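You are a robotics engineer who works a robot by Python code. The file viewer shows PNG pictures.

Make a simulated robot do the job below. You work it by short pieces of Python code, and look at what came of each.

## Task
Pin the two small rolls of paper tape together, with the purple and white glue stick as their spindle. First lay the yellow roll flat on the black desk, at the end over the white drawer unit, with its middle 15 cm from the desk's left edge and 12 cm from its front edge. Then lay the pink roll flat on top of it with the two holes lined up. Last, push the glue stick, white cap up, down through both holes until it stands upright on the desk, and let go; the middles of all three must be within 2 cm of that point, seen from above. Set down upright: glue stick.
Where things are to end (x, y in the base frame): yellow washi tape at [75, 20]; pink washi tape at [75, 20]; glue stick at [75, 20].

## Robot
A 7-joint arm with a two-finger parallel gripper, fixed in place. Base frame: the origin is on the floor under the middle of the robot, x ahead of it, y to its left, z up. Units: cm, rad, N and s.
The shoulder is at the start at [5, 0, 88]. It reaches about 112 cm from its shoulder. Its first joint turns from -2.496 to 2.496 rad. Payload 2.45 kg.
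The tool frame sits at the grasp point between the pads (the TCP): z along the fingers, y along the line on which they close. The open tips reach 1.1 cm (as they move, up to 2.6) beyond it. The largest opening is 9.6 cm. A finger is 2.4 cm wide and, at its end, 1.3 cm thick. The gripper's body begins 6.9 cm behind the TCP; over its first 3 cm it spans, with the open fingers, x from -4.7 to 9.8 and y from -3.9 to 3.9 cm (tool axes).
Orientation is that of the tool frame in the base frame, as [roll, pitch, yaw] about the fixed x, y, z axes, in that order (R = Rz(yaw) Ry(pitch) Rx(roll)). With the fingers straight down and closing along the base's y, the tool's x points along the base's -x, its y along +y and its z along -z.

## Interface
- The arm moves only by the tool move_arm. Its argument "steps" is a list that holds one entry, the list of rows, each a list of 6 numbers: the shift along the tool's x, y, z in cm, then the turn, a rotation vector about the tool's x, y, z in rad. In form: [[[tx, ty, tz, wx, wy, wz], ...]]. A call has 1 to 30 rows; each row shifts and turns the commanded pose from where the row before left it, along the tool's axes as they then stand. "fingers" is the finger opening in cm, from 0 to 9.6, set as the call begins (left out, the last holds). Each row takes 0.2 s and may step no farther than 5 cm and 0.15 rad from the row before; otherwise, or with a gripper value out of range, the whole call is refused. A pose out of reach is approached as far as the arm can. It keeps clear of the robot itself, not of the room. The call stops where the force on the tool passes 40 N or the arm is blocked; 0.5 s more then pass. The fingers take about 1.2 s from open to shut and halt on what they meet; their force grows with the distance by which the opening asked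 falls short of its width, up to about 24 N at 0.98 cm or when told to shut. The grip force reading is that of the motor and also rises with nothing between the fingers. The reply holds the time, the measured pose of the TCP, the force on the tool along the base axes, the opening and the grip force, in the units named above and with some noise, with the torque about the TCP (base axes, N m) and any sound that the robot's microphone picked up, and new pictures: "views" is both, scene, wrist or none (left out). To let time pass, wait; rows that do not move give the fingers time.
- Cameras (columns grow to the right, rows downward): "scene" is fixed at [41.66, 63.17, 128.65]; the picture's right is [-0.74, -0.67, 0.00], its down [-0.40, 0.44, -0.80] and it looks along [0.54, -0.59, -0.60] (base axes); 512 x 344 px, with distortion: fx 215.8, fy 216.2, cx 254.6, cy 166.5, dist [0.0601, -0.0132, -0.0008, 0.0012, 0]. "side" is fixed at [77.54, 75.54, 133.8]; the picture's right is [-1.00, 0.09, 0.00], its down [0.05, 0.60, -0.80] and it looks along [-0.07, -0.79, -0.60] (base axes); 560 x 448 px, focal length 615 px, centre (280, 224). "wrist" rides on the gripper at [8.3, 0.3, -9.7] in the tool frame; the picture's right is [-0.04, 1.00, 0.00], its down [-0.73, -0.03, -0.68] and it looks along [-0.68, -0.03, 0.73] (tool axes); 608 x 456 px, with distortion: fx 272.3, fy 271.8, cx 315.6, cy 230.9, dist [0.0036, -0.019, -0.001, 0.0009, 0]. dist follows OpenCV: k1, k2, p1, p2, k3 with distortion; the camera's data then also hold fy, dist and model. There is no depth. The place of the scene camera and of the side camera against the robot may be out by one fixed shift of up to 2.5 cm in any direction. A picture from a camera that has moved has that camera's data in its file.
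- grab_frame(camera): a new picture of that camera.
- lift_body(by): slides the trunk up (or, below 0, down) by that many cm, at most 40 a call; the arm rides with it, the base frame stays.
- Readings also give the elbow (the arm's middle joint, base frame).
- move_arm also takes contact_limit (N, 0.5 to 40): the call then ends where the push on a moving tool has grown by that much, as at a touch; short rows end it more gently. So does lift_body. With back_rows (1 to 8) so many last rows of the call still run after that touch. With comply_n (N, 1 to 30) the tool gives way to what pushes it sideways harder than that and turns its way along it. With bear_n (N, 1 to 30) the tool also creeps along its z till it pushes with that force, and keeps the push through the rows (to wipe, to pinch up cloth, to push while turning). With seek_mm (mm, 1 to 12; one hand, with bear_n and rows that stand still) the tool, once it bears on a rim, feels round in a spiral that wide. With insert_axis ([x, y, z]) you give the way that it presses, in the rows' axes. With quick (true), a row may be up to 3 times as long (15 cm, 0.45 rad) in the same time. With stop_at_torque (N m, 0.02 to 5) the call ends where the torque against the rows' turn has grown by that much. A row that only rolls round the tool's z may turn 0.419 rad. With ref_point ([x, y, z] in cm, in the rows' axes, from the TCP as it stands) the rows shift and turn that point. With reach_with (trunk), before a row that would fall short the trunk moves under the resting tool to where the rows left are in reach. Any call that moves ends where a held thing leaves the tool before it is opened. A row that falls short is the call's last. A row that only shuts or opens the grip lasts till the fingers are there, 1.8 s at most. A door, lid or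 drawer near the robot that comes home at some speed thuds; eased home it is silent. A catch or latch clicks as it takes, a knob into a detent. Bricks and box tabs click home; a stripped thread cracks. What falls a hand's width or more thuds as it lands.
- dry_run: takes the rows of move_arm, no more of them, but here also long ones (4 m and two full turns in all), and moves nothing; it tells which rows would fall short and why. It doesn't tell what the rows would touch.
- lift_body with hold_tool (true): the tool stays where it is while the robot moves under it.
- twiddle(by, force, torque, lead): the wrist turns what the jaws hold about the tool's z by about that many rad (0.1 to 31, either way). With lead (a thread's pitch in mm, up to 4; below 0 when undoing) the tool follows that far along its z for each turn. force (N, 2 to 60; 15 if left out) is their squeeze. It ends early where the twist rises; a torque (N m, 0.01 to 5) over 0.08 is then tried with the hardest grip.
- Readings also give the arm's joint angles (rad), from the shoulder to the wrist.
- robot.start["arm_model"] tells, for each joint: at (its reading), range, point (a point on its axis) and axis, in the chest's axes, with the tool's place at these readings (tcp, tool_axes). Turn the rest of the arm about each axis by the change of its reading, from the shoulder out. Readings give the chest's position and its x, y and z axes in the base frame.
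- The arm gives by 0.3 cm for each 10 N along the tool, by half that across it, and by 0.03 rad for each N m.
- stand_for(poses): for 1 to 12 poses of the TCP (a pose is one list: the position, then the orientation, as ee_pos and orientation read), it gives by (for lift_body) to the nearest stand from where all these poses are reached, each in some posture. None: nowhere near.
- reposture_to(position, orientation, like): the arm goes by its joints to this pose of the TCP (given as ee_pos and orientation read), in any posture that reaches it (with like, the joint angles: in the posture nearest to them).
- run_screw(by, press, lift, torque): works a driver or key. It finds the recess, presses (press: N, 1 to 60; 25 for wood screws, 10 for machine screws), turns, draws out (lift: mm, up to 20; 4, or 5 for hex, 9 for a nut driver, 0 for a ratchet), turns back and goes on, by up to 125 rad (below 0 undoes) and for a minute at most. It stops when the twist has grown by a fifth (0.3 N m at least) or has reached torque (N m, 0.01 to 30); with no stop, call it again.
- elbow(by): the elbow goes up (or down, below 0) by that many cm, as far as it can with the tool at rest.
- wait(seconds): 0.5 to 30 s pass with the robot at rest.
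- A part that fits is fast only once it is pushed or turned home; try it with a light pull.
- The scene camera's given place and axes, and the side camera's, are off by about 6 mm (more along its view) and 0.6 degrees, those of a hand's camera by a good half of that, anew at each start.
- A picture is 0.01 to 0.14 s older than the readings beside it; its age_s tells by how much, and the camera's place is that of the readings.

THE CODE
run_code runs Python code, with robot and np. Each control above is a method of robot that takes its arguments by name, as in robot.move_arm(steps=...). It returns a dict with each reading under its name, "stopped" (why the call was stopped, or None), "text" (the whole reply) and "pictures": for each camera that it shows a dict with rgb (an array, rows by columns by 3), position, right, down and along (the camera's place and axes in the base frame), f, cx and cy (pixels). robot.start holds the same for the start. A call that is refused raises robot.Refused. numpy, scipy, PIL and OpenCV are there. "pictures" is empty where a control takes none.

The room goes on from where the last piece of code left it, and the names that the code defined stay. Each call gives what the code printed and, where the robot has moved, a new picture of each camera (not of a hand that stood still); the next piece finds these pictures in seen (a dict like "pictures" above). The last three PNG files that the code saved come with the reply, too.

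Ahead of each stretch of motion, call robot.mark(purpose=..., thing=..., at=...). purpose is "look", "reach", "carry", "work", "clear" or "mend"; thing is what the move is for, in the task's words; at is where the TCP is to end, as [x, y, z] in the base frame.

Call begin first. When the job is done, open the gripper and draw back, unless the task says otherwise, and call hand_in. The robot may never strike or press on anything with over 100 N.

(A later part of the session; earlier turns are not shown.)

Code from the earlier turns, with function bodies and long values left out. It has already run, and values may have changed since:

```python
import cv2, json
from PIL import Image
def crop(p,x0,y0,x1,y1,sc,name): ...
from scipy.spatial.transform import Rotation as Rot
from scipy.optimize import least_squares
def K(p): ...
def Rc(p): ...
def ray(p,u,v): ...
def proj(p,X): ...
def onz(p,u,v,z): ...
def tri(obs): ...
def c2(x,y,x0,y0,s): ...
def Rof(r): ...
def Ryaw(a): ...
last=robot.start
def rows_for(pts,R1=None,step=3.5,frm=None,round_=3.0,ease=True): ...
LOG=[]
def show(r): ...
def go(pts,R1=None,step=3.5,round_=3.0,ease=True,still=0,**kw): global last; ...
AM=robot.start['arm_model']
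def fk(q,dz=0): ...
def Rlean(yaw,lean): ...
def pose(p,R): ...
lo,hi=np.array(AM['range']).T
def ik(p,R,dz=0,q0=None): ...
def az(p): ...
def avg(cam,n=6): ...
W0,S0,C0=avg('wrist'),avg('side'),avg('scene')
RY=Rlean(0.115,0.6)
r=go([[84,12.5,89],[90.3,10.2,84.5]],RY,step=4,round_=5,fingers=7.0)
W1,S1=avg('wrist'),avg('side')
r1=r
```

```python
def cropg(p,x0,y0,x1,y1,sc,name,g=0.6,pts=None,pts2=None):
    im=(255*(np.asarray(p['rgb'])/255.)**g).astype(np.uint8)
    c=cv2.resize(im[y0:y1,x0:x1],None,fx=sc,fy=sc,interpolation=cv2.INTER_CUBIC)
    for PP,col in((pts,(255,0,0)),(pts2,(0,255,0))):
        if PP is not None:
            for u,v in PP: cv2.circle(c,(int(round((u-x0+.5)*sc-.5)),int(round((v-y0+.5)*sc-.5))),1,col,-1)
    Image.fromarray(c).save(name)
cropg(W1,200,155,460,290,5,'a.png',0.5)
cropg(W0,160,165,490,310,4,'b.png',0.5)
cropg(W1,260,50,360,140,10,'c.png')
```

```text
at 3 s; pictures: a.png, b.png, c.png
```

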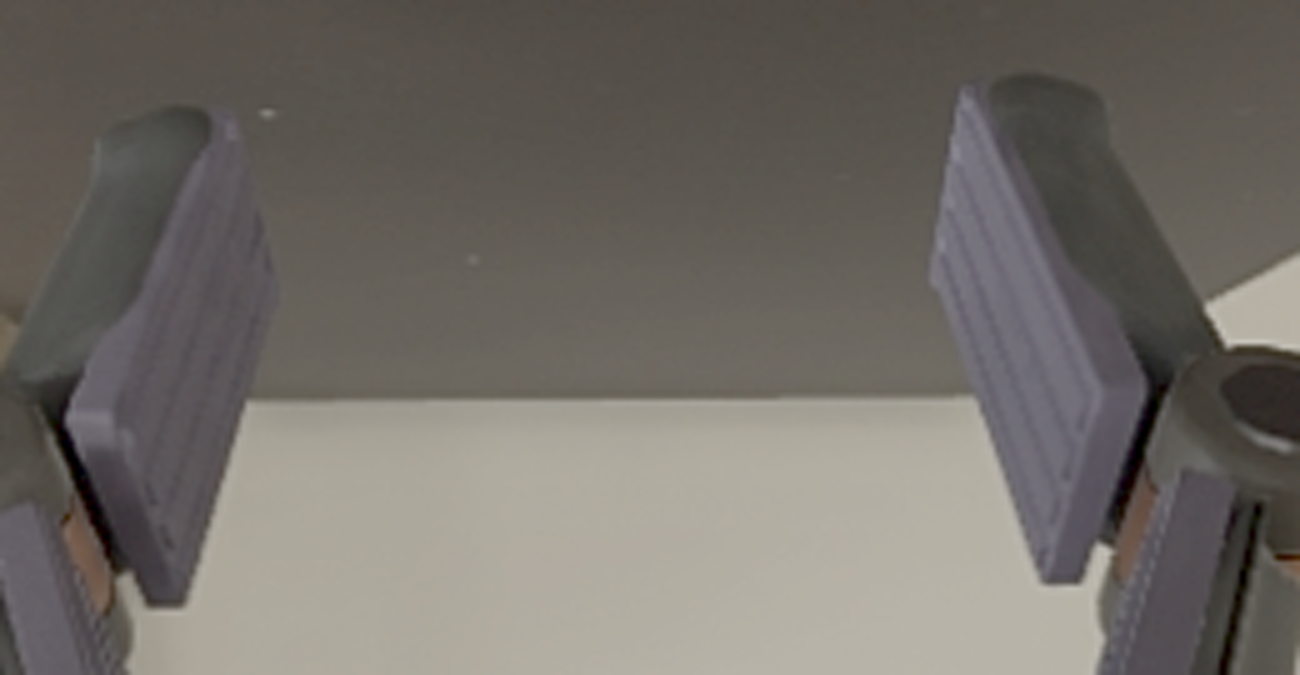

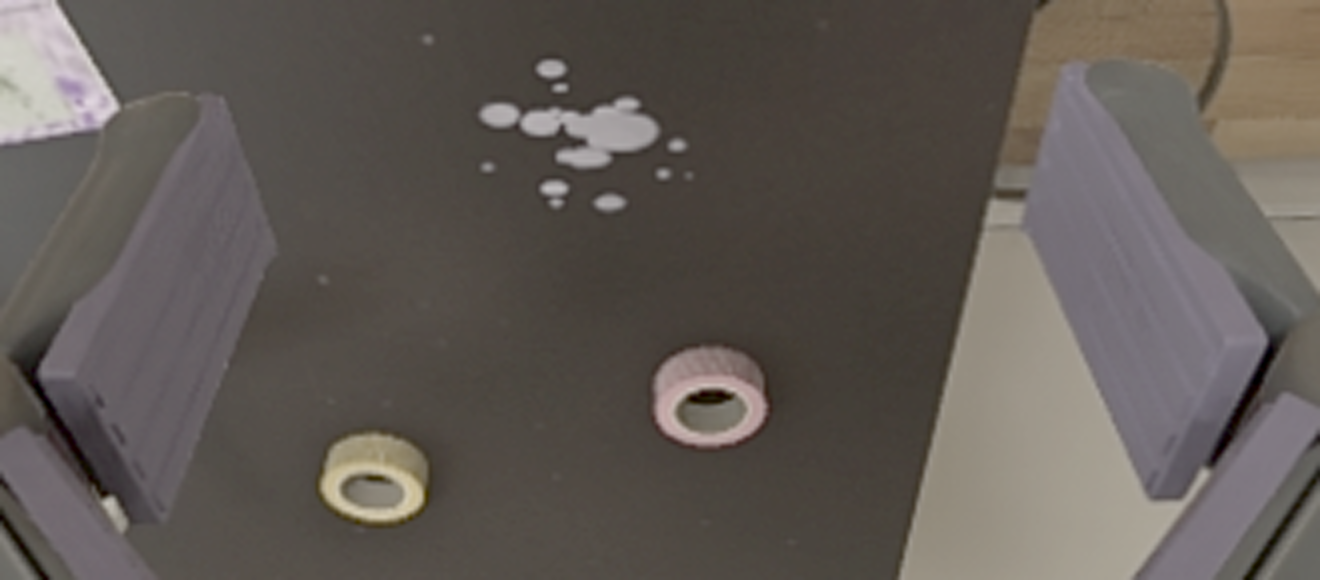

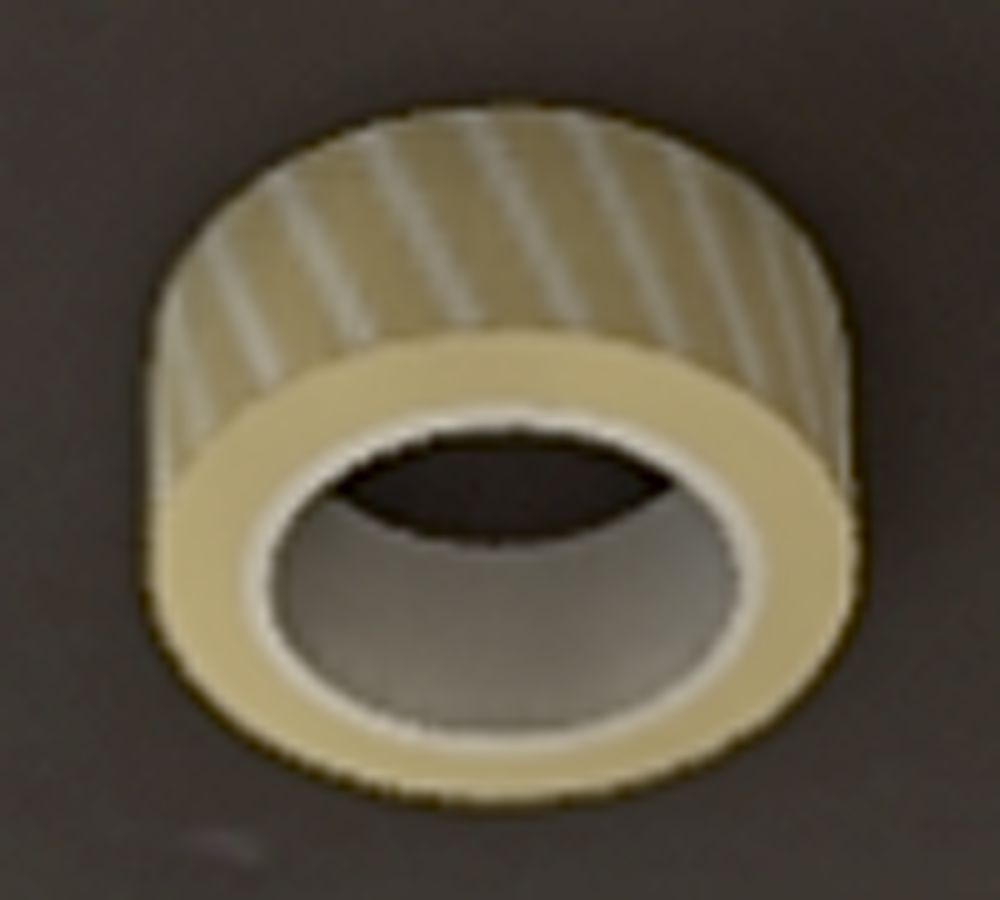

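```python
from scipy.ndimage import map_coordinates, gaussian_filter
def circ(c,r,a=None,n=None):
    a=np.linspace(0,2*np.pi,48,endpoint=False) if a is None else a
    e1,e2=np.array([1.,0,0]),np.array([0,1.,0])
    if n is not None:
        n=np.array(n)/np.linalg.norm(n);e1=e1-n*n[0];e1/=np.linalg.norm(e1);e2=np.cross(n,e1)
    return np.array(c)+r*(np.outer(np.cos(a),e1)+np.outer(np.sin(a),e2))
def edges(p,c,r,sign,a=None,w=2.5,thr=4,n=None):
    # sign +1: brighter outward
    g=np.asarray(p['rgb'],float).mean(2)
    U=proj(p,circ(c,r,a,n));aa=np.linspace(0,2*np.pi,48,endpoint=False) if a is None else a
    T=proj(p,circ(c,r,aa+1e-3,n))-U;N=np.c_[T[:,1],-T[:,0]];N/=np.linalg.norm(N,axis=1)[:,None]
    O=proj(p,circ(c,r*1.01,aa,n))-U;N*=np.sign((N*O).sum(1))[:,None]
    t=np.arange(-w,w+.01,.1);out=[]
    for u,nn in zip(U,N):
        if not(3<u[0]<g.shape[1]-4 and 3<u[1]<g.shape[0]-4): continue
        f=lambda s:map_coordinates(g,[(u[1]+nn[1]*s),(u[0]+nn[0]*s)],order=1)
        d=gaussian_filter(sign*(f(t+.6)-f(t-.6)),3);i=d.argmax()
        if d[i]>thr and 0<i<len(t)-1: out.append(u+nn*t[i])
    return np.array(out).reshape(-1,2)
def cres(p,E,c,r,n=None):
    if len(E)==0: return np.zeros(0)
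    U=proj(p,circ(c,r,np.linspace(0,2*np.pi,241),n));M=(U[1:]+U[:-1])/2;T=np.diff(U,axis=0);T/=np.linalg.norm(T,axis=1)[:,None]
    i=((E[:,None]-M[None])**2).sum(2).argmin(1);d=E-M[i];return d[:,0]*T[i,1]-d[:,1]*T[i,0]
def cen(p,u,v,r=3):
    g=np.asarray(p['rgb'],float).mean(2);yy,xx=np.mgrid[:g.shape[0],:g.shape[1]]
    m=(xx-u)**2+(yy-v)**2<r*r;w=np.clip(g[m]-(g[m].max()+g[m].min())/2,0,None);return np.array([(xx[m]*w).sum(),(yy[m]*w).sum()])/w.sum()
def corr(p,d):
    q=dict(p);R=Rc(p).T;q['position']=p['position']+R@d[:3];R=R@Rot.from_rotvec(d[3:6]).as_matrix();q['right'],q['down'],q['along']=R.T;return q
man=lambda L,*a:np.array([c2(x,y,*a) for x,y in L])
def initc(p,E,z,r):
    c=onz(p,*E.mean(0),z);s=least_squares(lambda x:cres(p,E,[x[0],x[1],z],x[2]),[c[0],c[1],r]);return np.array([*s.x[:2],z]),s.x[2]
def rolledges(p,c,ro,h=1.8,ratio=0.655,bottom=True,w=2.0):
    d=p['position']-c;a0=np.arctan2(d[1],d[0])
    o={'in':edges(p,c,ro*ratio,+1,w=w),'top':edges(p,c,ro,-1,a0+np.pi+np.linspace(-1.5,1.5,24),w=w)}
    o['bot']=edges(p,c-[0,0,h],ro,-1,a0+np.linspace(-1.2,1.2,20),w=w+1.5) if bottom else np.zeros((0,2))
    return o
OB=[]
for nm,kind,p,E in (('Y','w',W1,man([(148,560),(862,560),(510,328),(505,803),(250,740),(760,735)],260,50,10)),
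   ('Y','w',W0,man([(121,342),(279,352),(200,303),(205,393)],220,230,6)),('P','w',W0,man([(621,222),(791,222),(706,171),(706,278)],220,230,6)),
   ('Y','s',S0,man([(104,524),(276,508),(195,460),(186,572)],90,170,5)),('P','s',S0,man([(243,932),(439,918),(346,851),(336,999)],90,170,5))):
    c,ro=initc(p,E,76.5,2.3);print(nm,kind,c.round(2),round(ro,2));OB.append((nm,kind,p,rolledges(p,c,ro)))
spw=[cen(W0,*u,r=q) for u,q in zip(man([(551,68),(499,114),(554,187),(609,202),(677,145),(663,173),(488,167),(428,39),(323,280)],160,165,4),(4,5,3,4.5,3,3,3,3,3))]
sps=[cen(S0,*u,r=q) for u,q in zip(man([(572.5,643),(543,624),(495,645),(484,668),(526.5,695),(506,691),(509,619),(584,601),(429,553)],0,0,2),(4,4,3,4,3,3,3,3,3))]
PADS=[(W0,robot.start,9.6,man([(223,95),(277,248),(76,375),(163,522),(1064,63),(1022,223),(1230,342),(1150,499)],160,165,4),S0,man([(309,510),(206,513)],330,80,5)),
      (W1,r1,7.0,man([(236,112),(281,297),(116,413),(184,607),(961,84),(930,277),(1100,385),(1041,585)],200,155,5),S1,man([(326,416),(262,388)],60,120,4))]
def padpts(r,op,w,e,L):
    T=np.array([[sx*w,sy*op/2,z] for sy in(-1,1) for z in(e,e-L) for sx in(1,-1)]);return np.array(r['ee_pos'])+T@Rof(r).T
def resid(x,parts=False):
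    dw,ds=x[:6],x[6:12];zd=x[12];ob={'Y':x[13:18],'P':x[18:23]};w,L,e0,e1,dop=x[23:28];R=[]
    R.append(np.r_[dw[:3]/.3,dw[3:]/.006,ds[:3]/1.5,ds[3:]/.01,(e0-1.1)/.1,dop/.15])
    for nm,kind,p,o in OB:
        q=corr(p,dw if kind=='w' else ds);X,Y,ro,ri,h=ob[nm]
        R.append(np.r_[cres(q,o['in'],[X,Y,zd+h],ri),cres(q,o['top'],[X,Y,zd+h],ro),cres(q,o['bot'],[X,Y,zd],ro)]/1.0)
    qw,qs=corr(W0,dw),corr(S0,ds)
    R.append(np.concatenate([proj(qs,onz(qw,*a,zd))[0]-b for a,b in zip(spw,sps)])/.5)
    for (pw,r,op,E,ps,Es),e in zip(PADS,(e0,e1)):
        X=padpts(r,op+dop,w,e,L);R.append((proj(corr(pw,dw),X)-E).ravel()/.7);R.append((proj(corr(ps,ds),X[:2])-Es).ravel()/.7)
    return R if parts else np.concatenate(R)
x0=np.r_[np.zeros(12),74.7,92.5,10.2,2.3,1.5,1.8,87.5,25.1,2.3,1.5,1.8,1.1,4,1.1,1.9,0]
sol=least_squares(resid,x0,loss='soft_l1',x_scale=np.r_[[.3]*3,[.006]*3,[1]*3,[.01]*3,[.3]*16]);x=sol.x
np.set_printoptions(suppress=True,precision=3,linewidth=150)
sig=np.sqrt(np.diag(np.linalg.inv(sol.jac.T@sol.jac)))
print('dw',x[:6],'\nds',x[6:12],'\nzd',x[12],'\nY',x[13:18],'\nP',x[18:23],'\npad',x[23:],'\nsig',sig)
print([round(float(np.sqrt((a**2).mean())),2) for a in resid(x,True)])
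DW,DS,ZD=x[:6].copy(),x[6:12].copy(),x[12];XB=x.copy()
cropg(W1,260,50,360,140,8,'c.png',pts=np.vstack(list(OB[0][3].values())),pts2=proj(corr(W1,DW),np.vstack([circ([*x[13:15],ZD+x[17]],x[15]),circ([*x[13:15],ZD+x[17]],x[16]),circ([*x[13:15],ZD],x[16]),circ([*x[13:15],ZD],x[15])])))
cropg(W1,530,0,608,100,8,'b.png',pts2=proj(corr(W1,DW),np.vstack([circ([*x[18:20],ZD+x[22]],x[20]),circ([*x[18:20],ZD+x[22]],x[21]),circ([*x[18:20],ZD],x[20])])))
```

```text
Y w [92.63 10.06 76.5 ] 2.2
Y w [92.49 10.34 76.5 ] 2.29
P w [87.47 25.16 76.5 ] 2.29
Y s [92.92  9.41 76.5 ] 2.36
P s [87.72 24.72 76.5 ] 2.33
dw [-0.097  0.042  0.032 -0.004 -0.001  0.   ] 
ds [-0.722  0.582  1.063 -0.002  0.004  0.006] 
zd 74.79411309229143 
Y [93.075  9.96   2.218  1.468  1.497] 
P [88.088 25.031  2.249  1.45   1.478] 
pad [1.184 4.334 1.052 2.168 0.31 ] 
sig [0.028 0.087 0.104 0.002 0.002 0.002 0.406 0.323 0.259 0.004 0.005 0.002 0.127 0.092 0.032 0.022 0.013 0.04  0.088 0.064 0.025 0.017 0.046 0.016
 0.053 0.102 0.109 0.067]
[0.68, 0.2, 0.2, 0.14, 0.26, 0.14, 0.25, 1.94, 0.42, 1.81, 0.72]
at 3 s; pictures: c.png, b.png
```

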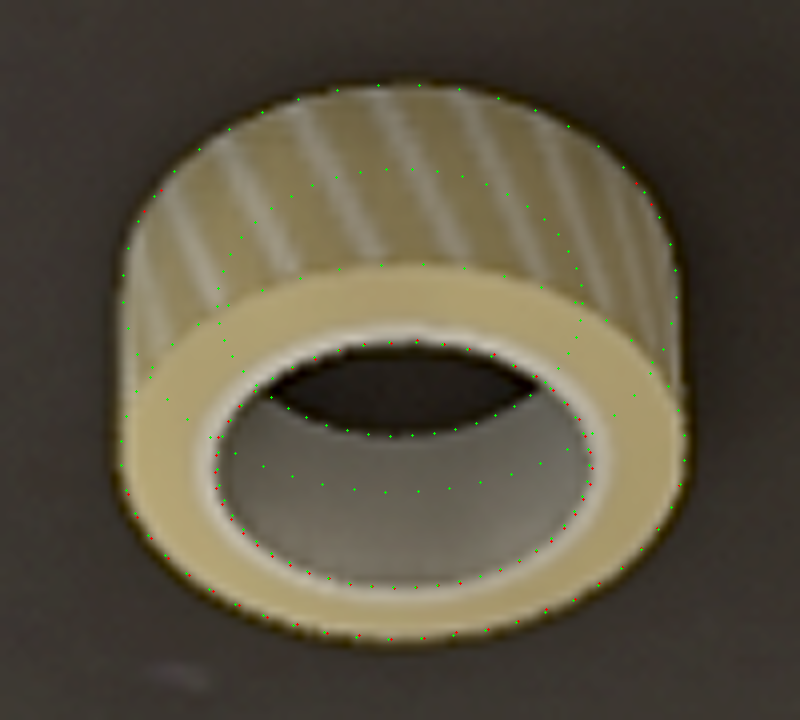

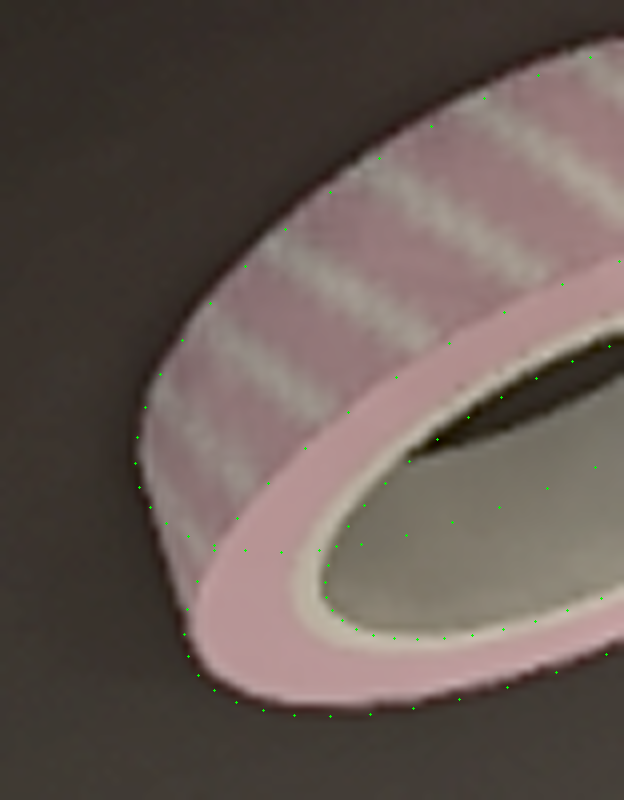

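```python
qw,qs=corr(W1,DW),corr(S0,DS)
gt,e=tri([(qw,64,156),(qs,*c2(430,118,90,170,5))]);print(gt,e)
Ew=man([(24,289),(231,337),(60,272),(150,283),(170,352),(80,332)],0,0,2)
Es=man([(384,122),(477,114),(432,91),(429,146)],90,170,5)
s=least_squares(lambda x:np.r_[cres(qw,Ew,x[:3],x[3])/3,cres(qs,Es,x[:3],x[3])],[*gt,1.3]);print(s.x,s.fun)
G=s.x
d=qw['position']-G[:3];a0=np.arctan2(d[1],d[0])
Ew=edges(qw,G[:3],G[3],-1,w=3,thr=8)
s=least_squares(lambda x:np.r_[cres(qw,Ew,x[:3],x[3])/3,cres(qs,Es,x[:3],x[3])],G,loss='soft_l1');G=s.x;print(G,G[2]-ZD)
cropg(S0,150,175,210,260,10,'a.png',pts2=proj(qs,np.vstack([circ(G[:3],G[3]),circ([*G[:2],ZD],G[3])])))
cropg(W1,0,0,170,190,5,'b.png',pts=Ew,pts2=proj(qw,np.vstack([circ(G[:3],G[3]),circ(G[:3]-[0,0,3],G[3])])))
tY=[92.48,9.89,77.85]
print(robot.dry_run(steps=[rows_for([[92.0,9.85,80.5],[92.7,9.9,77.7]],RY)])['text'])
```

```text
[86.07  1.87 83.49] [array([-0.6,  0.5]), array([-0. ,  0.2])]
[86.047  1.988 83.558  1.272] [ 0.449  0.364  0.029 -0.55  -0.202 -0.273 -0.154 -0.327 -0.67  -0.208]
[86.053  1.961 83.549  1.254] 8.755056848342704
every row is in reach
at 3 s; pictures: scene, wrist, side, a.png, b.png
```

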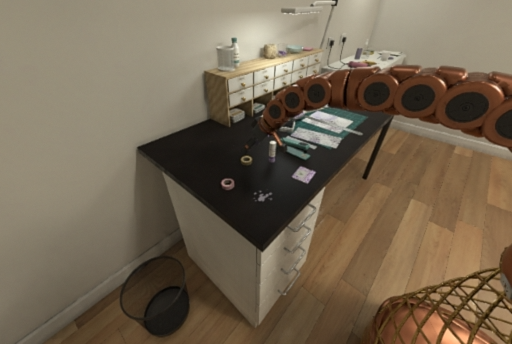

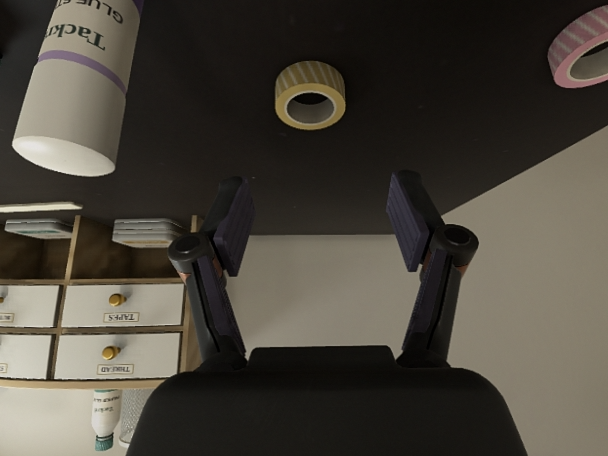

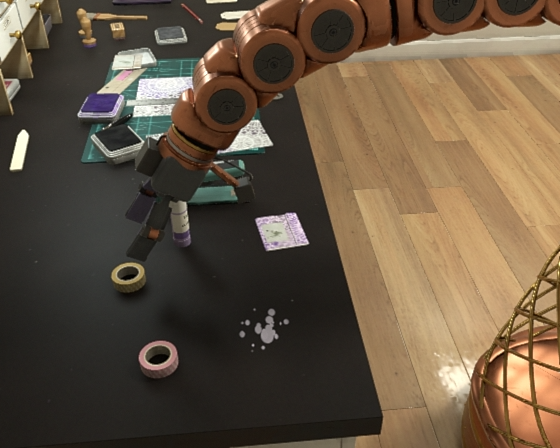

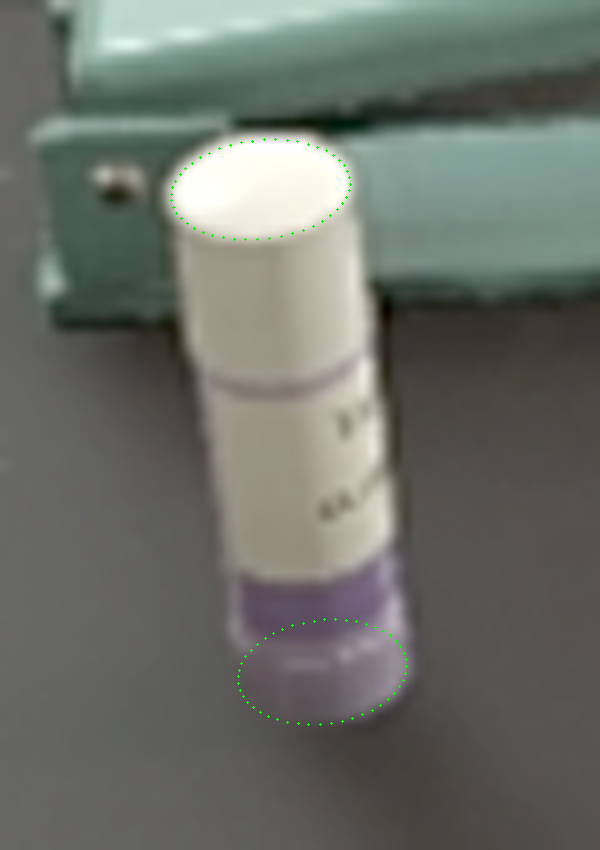

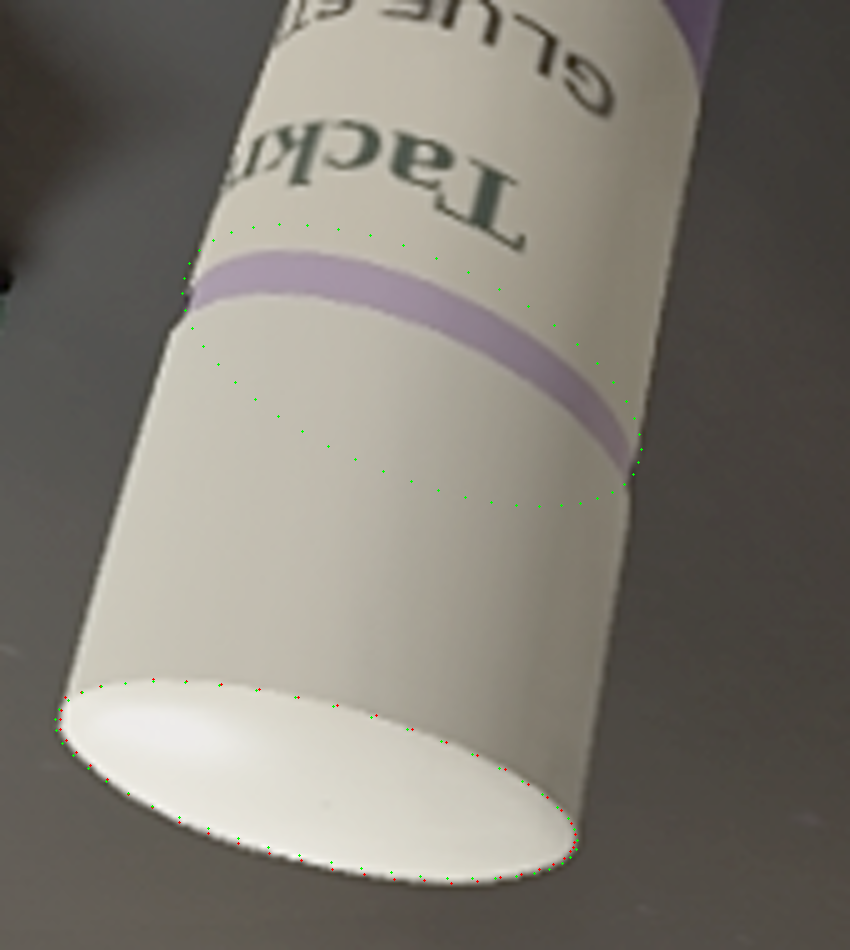

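```python
robot.mark(purpose='reach',thing='yellow roll',at=tY)
r=go([tY],RY,step=1.6)
W2,S2=avg('wrist'),avg('side');r2=r
def fitroll(views,c0,free_z=True,ro=2.235,ri=1.47,h=1.5,bottom=True,w=2.5,its=3,parts=('in','top','bot')):
    c=np.array(c0,float)
    for it in range(its):
        O=[rolledges(q,c,ro,h,ri/ro,bottom,w=(w if it==0 else 2.0) if q['f']<400 else 2.0) for q in views]
        def f(x):
            cc=np.array([x[0],x[1],x[2] if free_z else c0[2]])
            return np.concatenate([np.concatenate([cres(q,o[k],cc-[0,0,h*(k=='bot')],ri if k=='in' else ro) for k in parts]) for q,o in zip(views,O)]+[[(x[2]-c0[2])*.1]])
        s=least_squares(f,c,loss='cauchy',f_scale=0.5);c=s.x
    return c,float(np.median(np.abs(s.fun))),len(s.fun)
def ov(q,c,ro=2.235,ri=1.47,h=1.5): c=np.array(c);return proj(q,np.vstack([circ(c,ro),circ(c,ri),circ(c-[0,0,h],ro)]))
qw,qs=corr(W2,DW),corr(S2,DS);cY=np.array([XB[13],XB[14],ZD+1.5])
c,e,n=fitroll([qw],cY,w=4);print(c,e,n,'in tool',Rof(r).T@(c-r['ee_pos']))
cropg(W2,200,130,460,290,4,'a.png',pts=ov(qw,cY),pts2=ov(qw,c));cropg(S2,80,180,260,330,5,'b.png')
```

```text
t: 4.3
ee_pos: [92.75, 10.12, 77.85]
orientation: [-3.14, 0.602, -3.025]
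wrist_force: [0.0, -0.3, -0.6]
moment: [0.0, 0.01, -0.02]
opening: 7.0
gripper_force: 0.1
joint angles: [-0.243, 0.538, 0.087, 0.012, 0.042, 0.291, -0.063]
elbow: [55.78, 6.7, 103.87]
joints allow a turn about the tool's z of: [2.967, -2.967]
trunk travel left (down, up): [-54.0, 10.0]
chest position: [-0.03, 0.03, 96.58]
chest axes: [[1.0, 0.0, -0.0001], [0.0, 1.0, -0.0001], [0.0001, 0.0001, 1.0]]
[93.075  9.96  76.294] 0.0 1 in tool [ 0.63  -0.195  1.455]
at 4 s; pictures: scene, wrist, side, a.png, b.png
```

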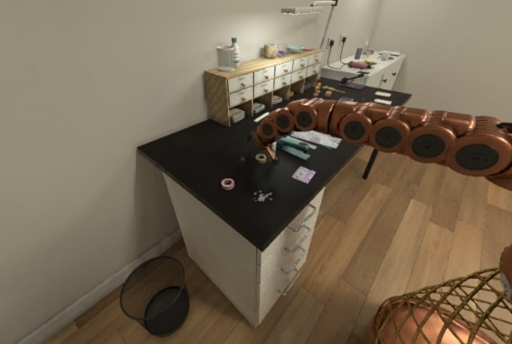

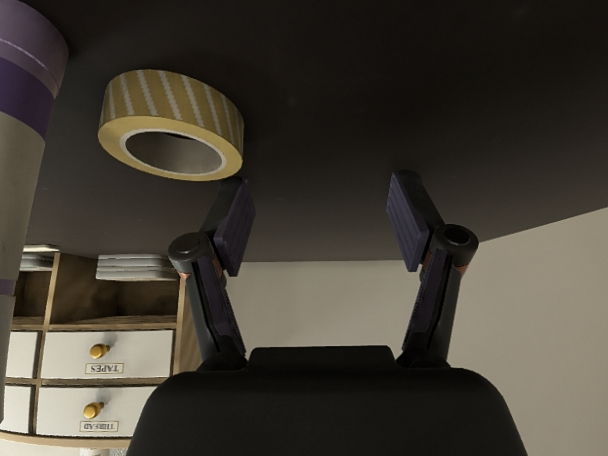

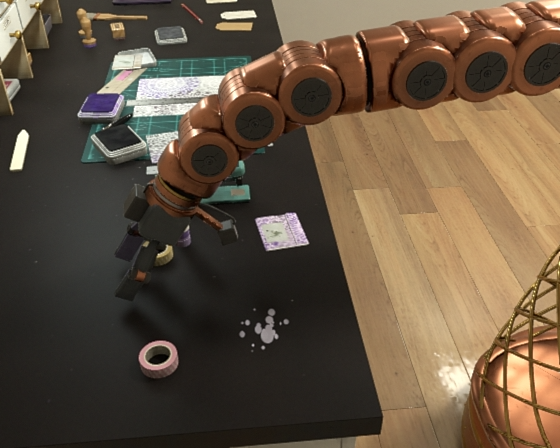

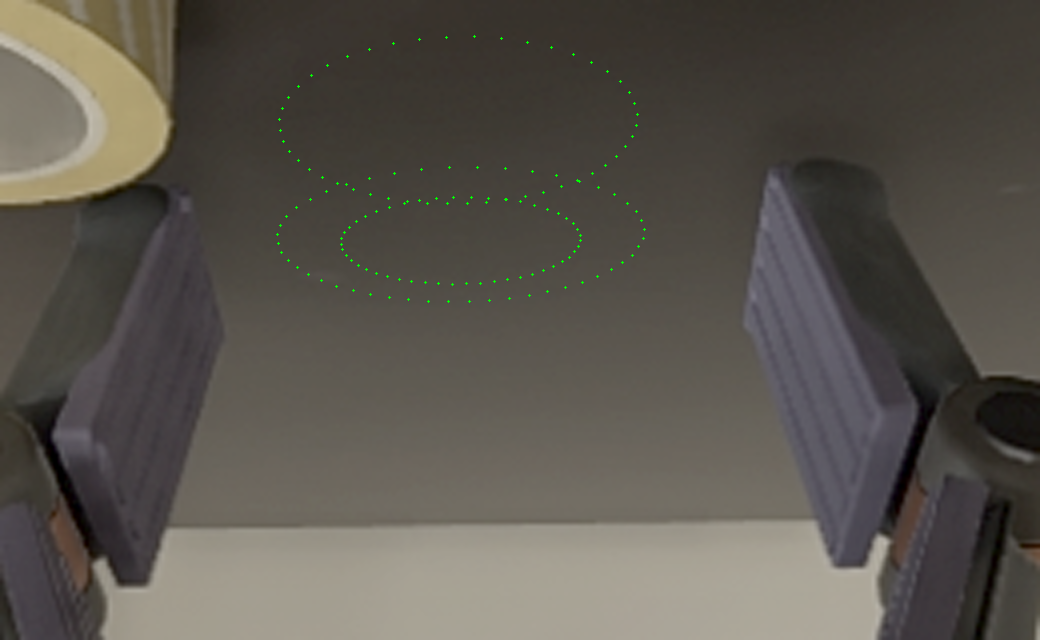

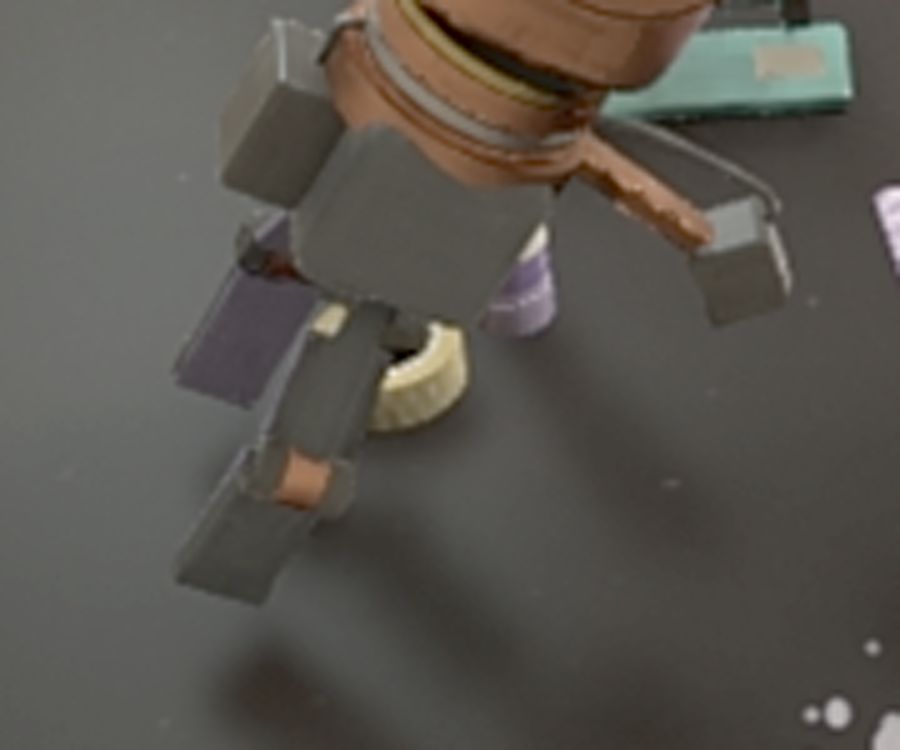

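```python
C2=avg('scene')
E=np.array([(98.5,133),(243,165),(140,116),(200,181),(200,127),(130,167)],float)
c,ro=initc(qw,E,ZD+1.5,2.25);print(c,ro)
cY,e,n=fitroll([qw],c,w=5);print(cY,e,n,'gap to glue',np.linalg.norm(cY[:2]-G[:2])-3.5)
print(fitroll([qw],c,w=5,free_z=False))
gl=lambda q:proj(q,np.vstack([circ([*G[:2],ZD+z],G[3]) for z in (0,6.2,8.75)]))
cropg(W2,0,0,304,456,3,'a.png',pts=gl(qw),pts2=ov(qw,cY));cropg(S2,110,200,230,300,8,'b.png',pts=gl(qs),pts2=ov(qs,cY));cropg(C2,220,120,320,200,9,'c.png')
```

```text
[89.737  4.744 76.294] 2.2984007821356567
[89.493  4.81  76.386] 0.28992718800553763 93 gap to glue 0.9666103812870945
(array([89.604,  4.743, 76.294]), 0.673737227772872, 84)
at 4 s; pictures: a.png, b.png, c.png
```

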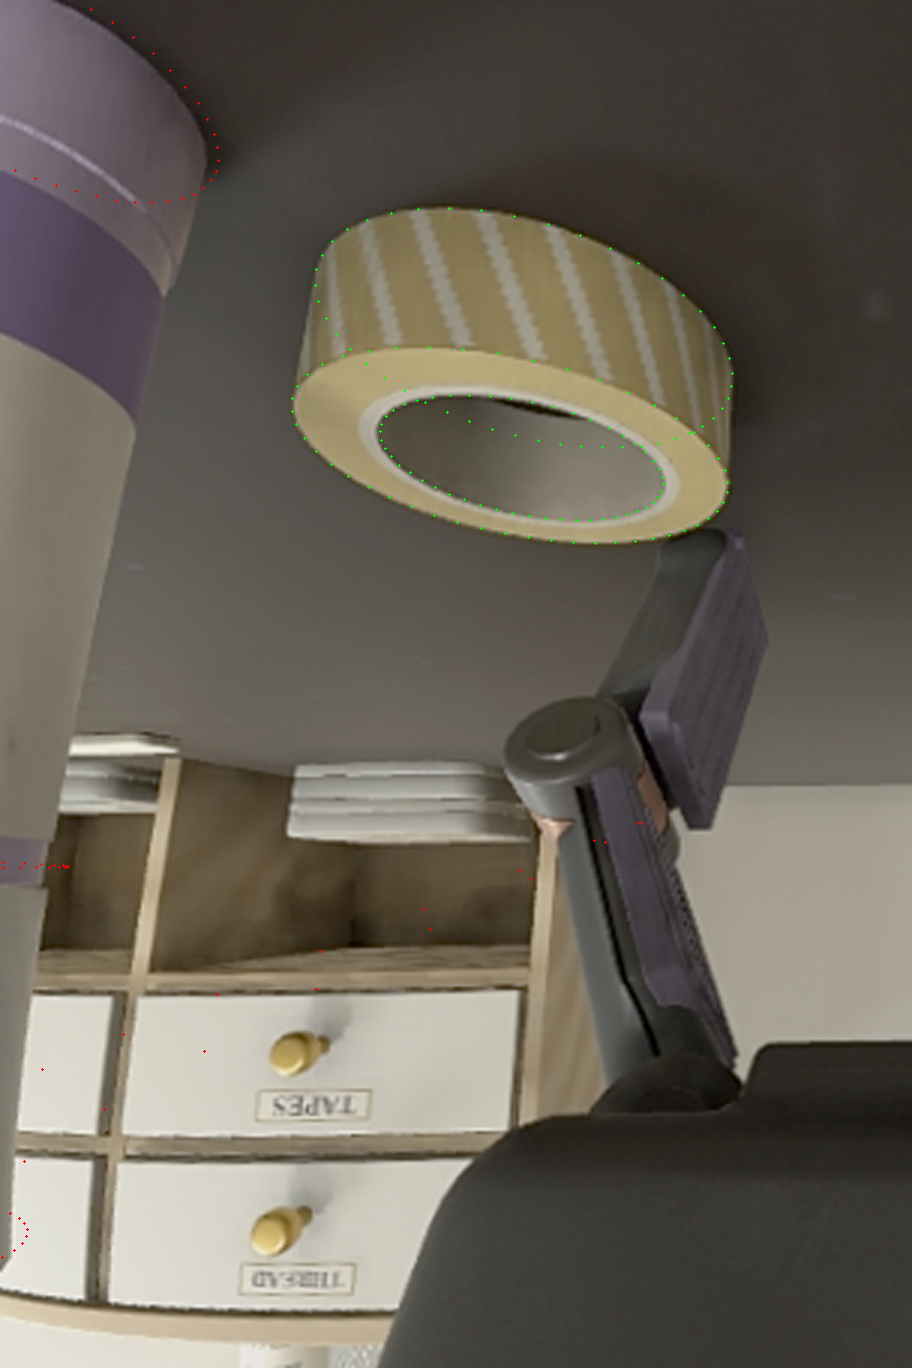

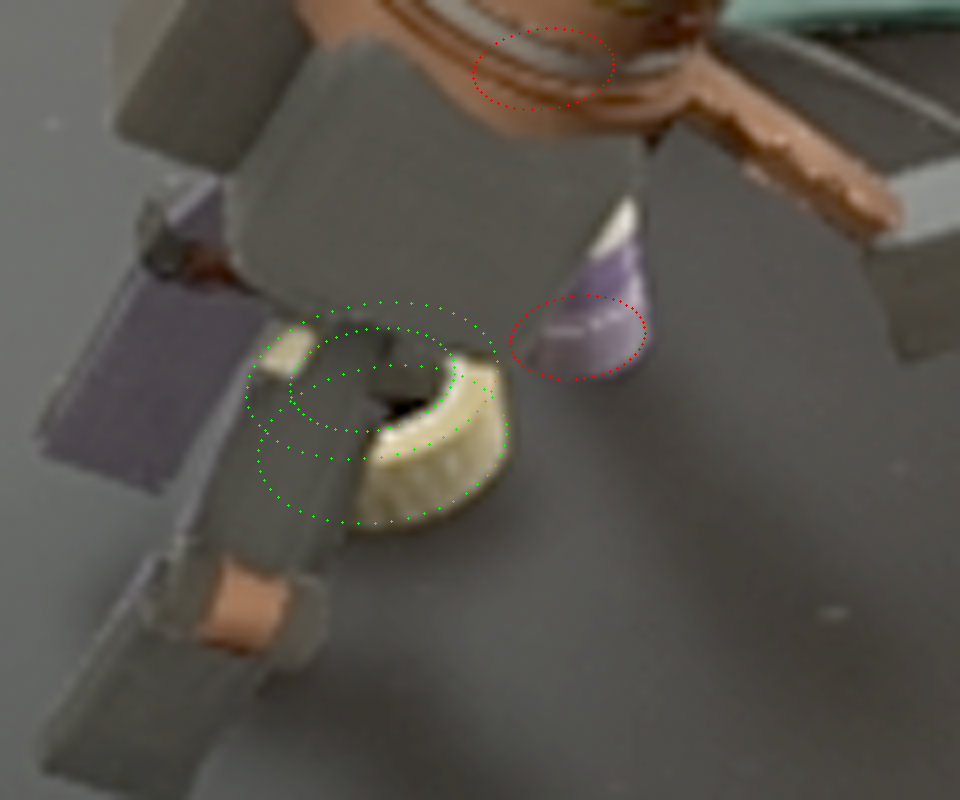

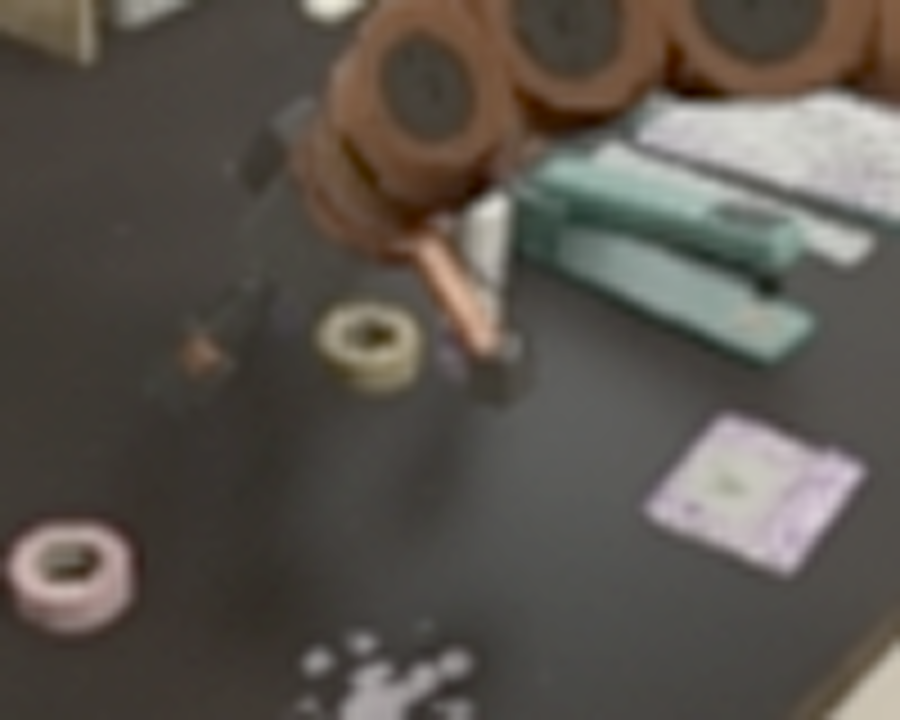

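```python
def box(x,y,z,n=6): return np.array(np.meshgrid(np.linspace(*x,n),np.linspace(*y,n),np.linspace(*z,n))).reshape(3,-1).T
def ext(op): return float(np.interp(op,[0,2.5,4.5,7,9.6],[2.6,2.6,2.5,2.1,1.1]))
def hand(op):
    e=ext(op);h=op/2;P=[]
    for s in(-1,1):
        P.append(box((-1.2,1.2),(s*h,s*(h+1.35)),(e-1.5,e)));P.append(box((-1.2,1.2),(s*h,s*(h+1.8)),(e-4,e-1.5)))
        P.append(box((-1.45,1.45),(s*(h+.4),s*(h+2.2)),(e-5.6,e-3.9)))
        for t in np.linspace(0,1,6):
            yc=(h+1.3)*(1-t)+2.8*t;zc=(e-4.7)*(1-t)-7.5*t;P.append(box((-1.2,1.2),(s*(yc-1),s*(yc+1)),(zc-.3,zc+.3),3))
    P.append(box((-4.7,3.2),(-3.9,3.9),(-12,-6.9),10));P.append(box((-4.6,4.6),(-4.6,4.6),(-22,-12),10));P.append(box((7,10.8),(-2,2.5),(-12.3,-8.5)))
    return np.vstack(P)
def dcyl(X,c,r,z0,z1):
    a=np.linalg.norm(X[:,:2]-np.array(c[:2]),axis=1)-r;b=np.maximum(X[:,2]-z1,z0-X[:,2])
    return float(np.where((a<0)&(b<0),np.maximum(a,b),np.hypot(np.clip(a,0,None),np.clip(b,0,None))).min())
def walk(rows,frm=None):
    frm=frm or last;p=np.array(frm['ee_pos'],float);R=Rof(frm);out=[(p,R)]
    for w in rows:
        p=p+R@np.array(w[:3]);R=R@Rot.from_rotvec(w[3:]).as_matrix();out.append((p,R))
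    return out
def st(p,R): return {'ee_pos':list(p),'orientation':Rot.from_matrix(R).as_euler('xyz')}
def check(rows,op,obs,frm=None):
    H=hand(op)
    for p,R in walk(rows,frm):
        X=p+H@R.T;print(p.round(1),'desk %.1f'%(X[:,2].min()-ZD),{k:round(dcyl(X,*o),1) for k,o in obs.items()})
ZD=74.85;cY=np.array([89.52,4.80,ZD+1.5]);Gc=np.array([86.0,1.92])
obs={'glue':(Gc,1.27,ZD,ZD+8.8),'yellow':(cY,2.25,ZD,ZD+1.5),'pink':([88.1,25],2.25,ZD,ZD+1.5)}
for phi,lean in((-0.4,0.62),(-0.5,0.62),(-0.5,0.68),(-0.6,0.72)):
    R=Rlean(phi,lean);fw=np.array([np.cos(phi),np.sin(phi),0]);lf=np.array([-np.sin(phi),np.cos(phi),0])
    tip=cY-0.2*fw+0.1*lf-[0,0,0.9];tH=tip-R@[1.2,-4.2,2.1]
    rows=rows_for([np.array(last['ee_pos'])+[-0.1,0,2.2],tH+[0,0,1.7]],R,step=2,round_=1)
    rows2=rows_for([tH,tH+[-1,6.5,0]],R,frm=st(tH+[0,0,1.7],R),round_=0.1,step=2)
    X=tH+hand(7)@R.T
    print(phi,lean,tH.round(2),round(dcyl(X,*obs['glue']),2),robot.dry_run(steps=[rows+rows2])['text'])
```

```text
-0.4 0.62 [90.79  8.93 77.86] 1.25 every row is in reach
-0.5 0.62 [91.19  8.79 77.86] 1.45 would fall short: row 11, 13 (row 11: the arm can't take that pose from this posture; short by 1.7 cm and 0.0 rad; no clear posture reaches the last pose from here; it does with the tool turned by [0.192, -0.105, 0.157] rad about the base axes; with reach_with the robot looks for a place from which the rows are in reach)
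-0.5 0.68 [91.07  8.86 77.84] 1.45 every row is in reach
-0.6 0.72 [91.38  8.73 77.82] 1.59 would fall short: row 11, 13 (row 11: the arm can't take that pose from this posture; short by 0.8 cm and 0.0 rad; no clear posture reaches the last pose from here; it does with the tool turned by [0.227, 0.07, 0.122] rad about the base axes; with reach_with the robot looks for a place from which the rows are in reach)
at 4 s; pictures: scene, wrist, side
```

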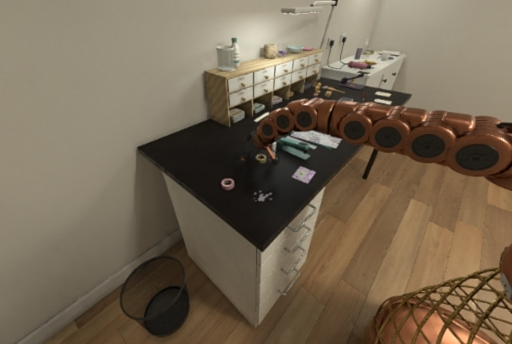

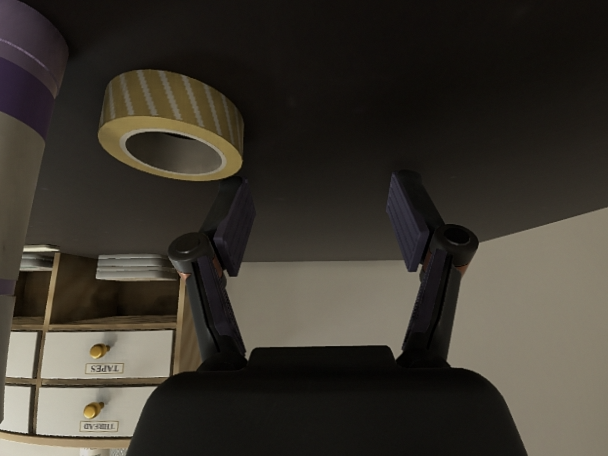

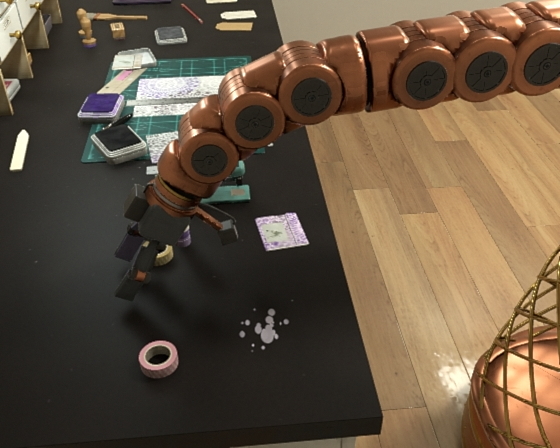

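```python
def rows_key(keys,frm=None):
    frm=frm or last;pp=np.array(frm['ee_pos'],float);Rp=Rof(frm);rows=[]
    for p,R in keys:
        p=np.array(p,float);rows.append([float(x) for x in np.r_[Rp.T@(p-pp),Rot.from_matrix(Rp.T@R).as_rotvec()]]);pp,Rp=p,R
    return rows
def run(rows,**kw):
    global last
    r=robot.move_arm(steps=[rows],**kw);last=r;LOG.append(r);print(r['text']);return r
phi,lean=-0.42,0.67
RH=Rlean(phi,lean);fw=np.array([np.cos(phi),np.sin(phi),0]);lf=np.array([-np.sin(phi),np.cos(phi),0])
tH=cY-0.1*fw+0.2*lf-[0,0,0.9]-RH@[1.2,-4.2,2.1];print(tH)
p0=np.array(last['ee_pos']);p1=tH+[0,0,1.8]
keys=[]
for a,b,c in zip((0,.1,.3,.55,.8,.95,1),(.35,.8,1.1,1.2,1.15,1.05,1),(0.03,.16,.36,.58,.8,.95,1)):
    p=p0+(p1-p0)*[a,a*a,b];keys.append((p,Rlean(0.115+(phi-0.115)*c,0.6+(lean-0.6)*min(1,c*1.5))))
rowsH=rows_key(keys);check(rowsH,7,obs);print(robot.dry_run(steps=[rowsH+rows_for([tH,tH+[-1,6.5,0]],RH,frm=st(p1,RH),round_=0.1,step=1.5)])['text'])
```

```text
[90.891  9.007 77.841]
[92.8 10.1 77.8] desk 0.6 {'glue': 2.2, 'yellow': 1.0, 'pink': 7.7}
[92.8 10.1 78.5] desk 1.2 {'glue': 2.3, 'yellow': 1.2, 'pink': 7.9}
[92.6 10.1 79.3] desk 2.0 {'glue': 2.8, 'yellow': 1.3, 'pink': 8.1}
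[92.2 10.  79.8] desk 2.6 {'glue': 2.4, 'yellow': 1.1, 'pink': 8.2}
[91.7  9.8 80. ] desk 2.8 {'glue': 2.0, 'yellow': 1.3, 'pink': 8.4}
[91.3  9.4 79.9] desk 2.7 {'glue': 1.7, 'yellow': 1.2, 'pink': 8.6}
[91.   9.1 79.7] desk 2.5 {'glue': 1.5, 'yellow': 1.0, 'pink': 8.9}
[90.9  9.  79.6] desk 2.4 {'glue': 1.4, 'yellow': 0.9, 'pink': 8.9}
every row is in reach
at 4 s; pictures: scene, wrist, side
```

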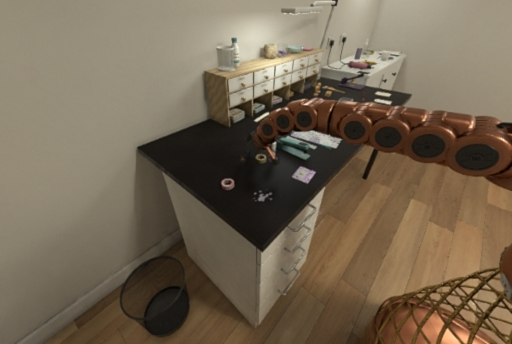

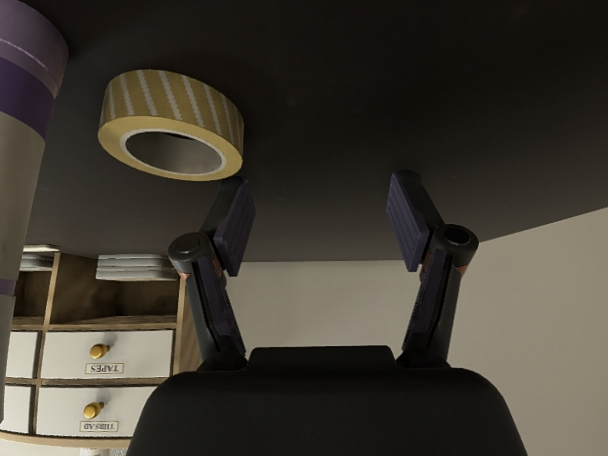

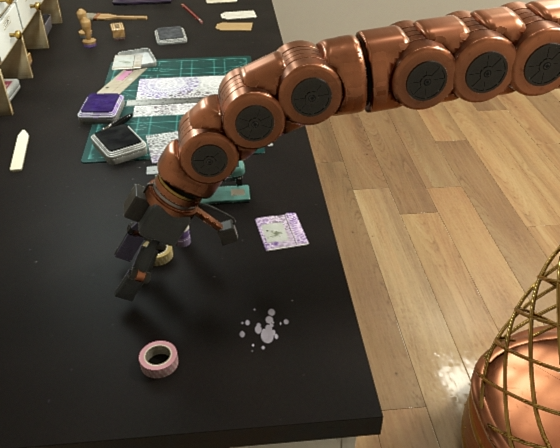

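```python
from scipy.spatial.transform import Slerp
def finer(keys,k=2,frm=None):
    frm=frm or last;K_=[(np.array(frm['ee_pos'],float),Rof(frm))]+list(keys);out=[]
    for (a,A),(b,B) in zip(K_[:-1],K_[1:]):
        rv=Rot.from_matrix(A.T@B).as_rotvec()
        for t in np.arange(1,k+1)/k: out.append((a+(np.array(b)-a)*t,A@Rot.from_rotvec(rv*t).as_matrix()))
    return out
keys2=[(p+np.array([0,0.15,0])*min(1,(i+1)/3),R) for i,(p,R) in enumerate(keys)]
robot.mark(purpose='mend',thing='yellow roll',at=[float(v) for v in p1])
r=run(rows_key(finer(keys2)))
W3,S3=avg('wrist'),avg('side');r3=r;qw,qs=corr(W3,DW),corr(S3,DS)
c,e,n=fitroll([qw],cY,w=5);print(c,e,n)
tip=np.array(r['ee_pos'])+Rof(r)@[1.2,-4.2,2.1];print('tip',tip,'rel f,l',(tip-c)@fw,(tip-c)@lf)
cropg(W3,40,40,340,300,3,'a.png',pts=proj(qw,[tip-[0,0,z] for z in np.arange(0,2,.3)]),pts2=ov(qw,c))
```

```text
t: 7.8
ee_pos: [90.94, 9.15, 79.8]
orientation: [3.137, 0.672, 2.717]
wrist_force: [-0.3, 0.0, 0.0]
moment: [0.03, -0.04, 0.01]
opening: 7.0
gripper_force: 0.0
joint angles: [-0.553, 0.555, 0.222, -0.016, -0.346, 0.328, 0.654]
elbow: [53.51, 14.16, 102.67]
joints allow a turn about the tool's z of: [2.269, -3.84]
trunk travel left (down, up): [-54.0, 10.0]
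chest position: [0.02, 0.0, 96.84]
chest axes: [[1.0, 0.0, 0.0], [0.0, 1.0, -0.0001], [0.0, 0.0001, 1.0]]
[89.682  4.834 76.291] 0.18292618358339713 93
tip [89.56   5.175 77.394] rel f,l -0.24998739134031142 0.2623222237714204
at 8 s; pictures: scene, wrist, side, a.png
```

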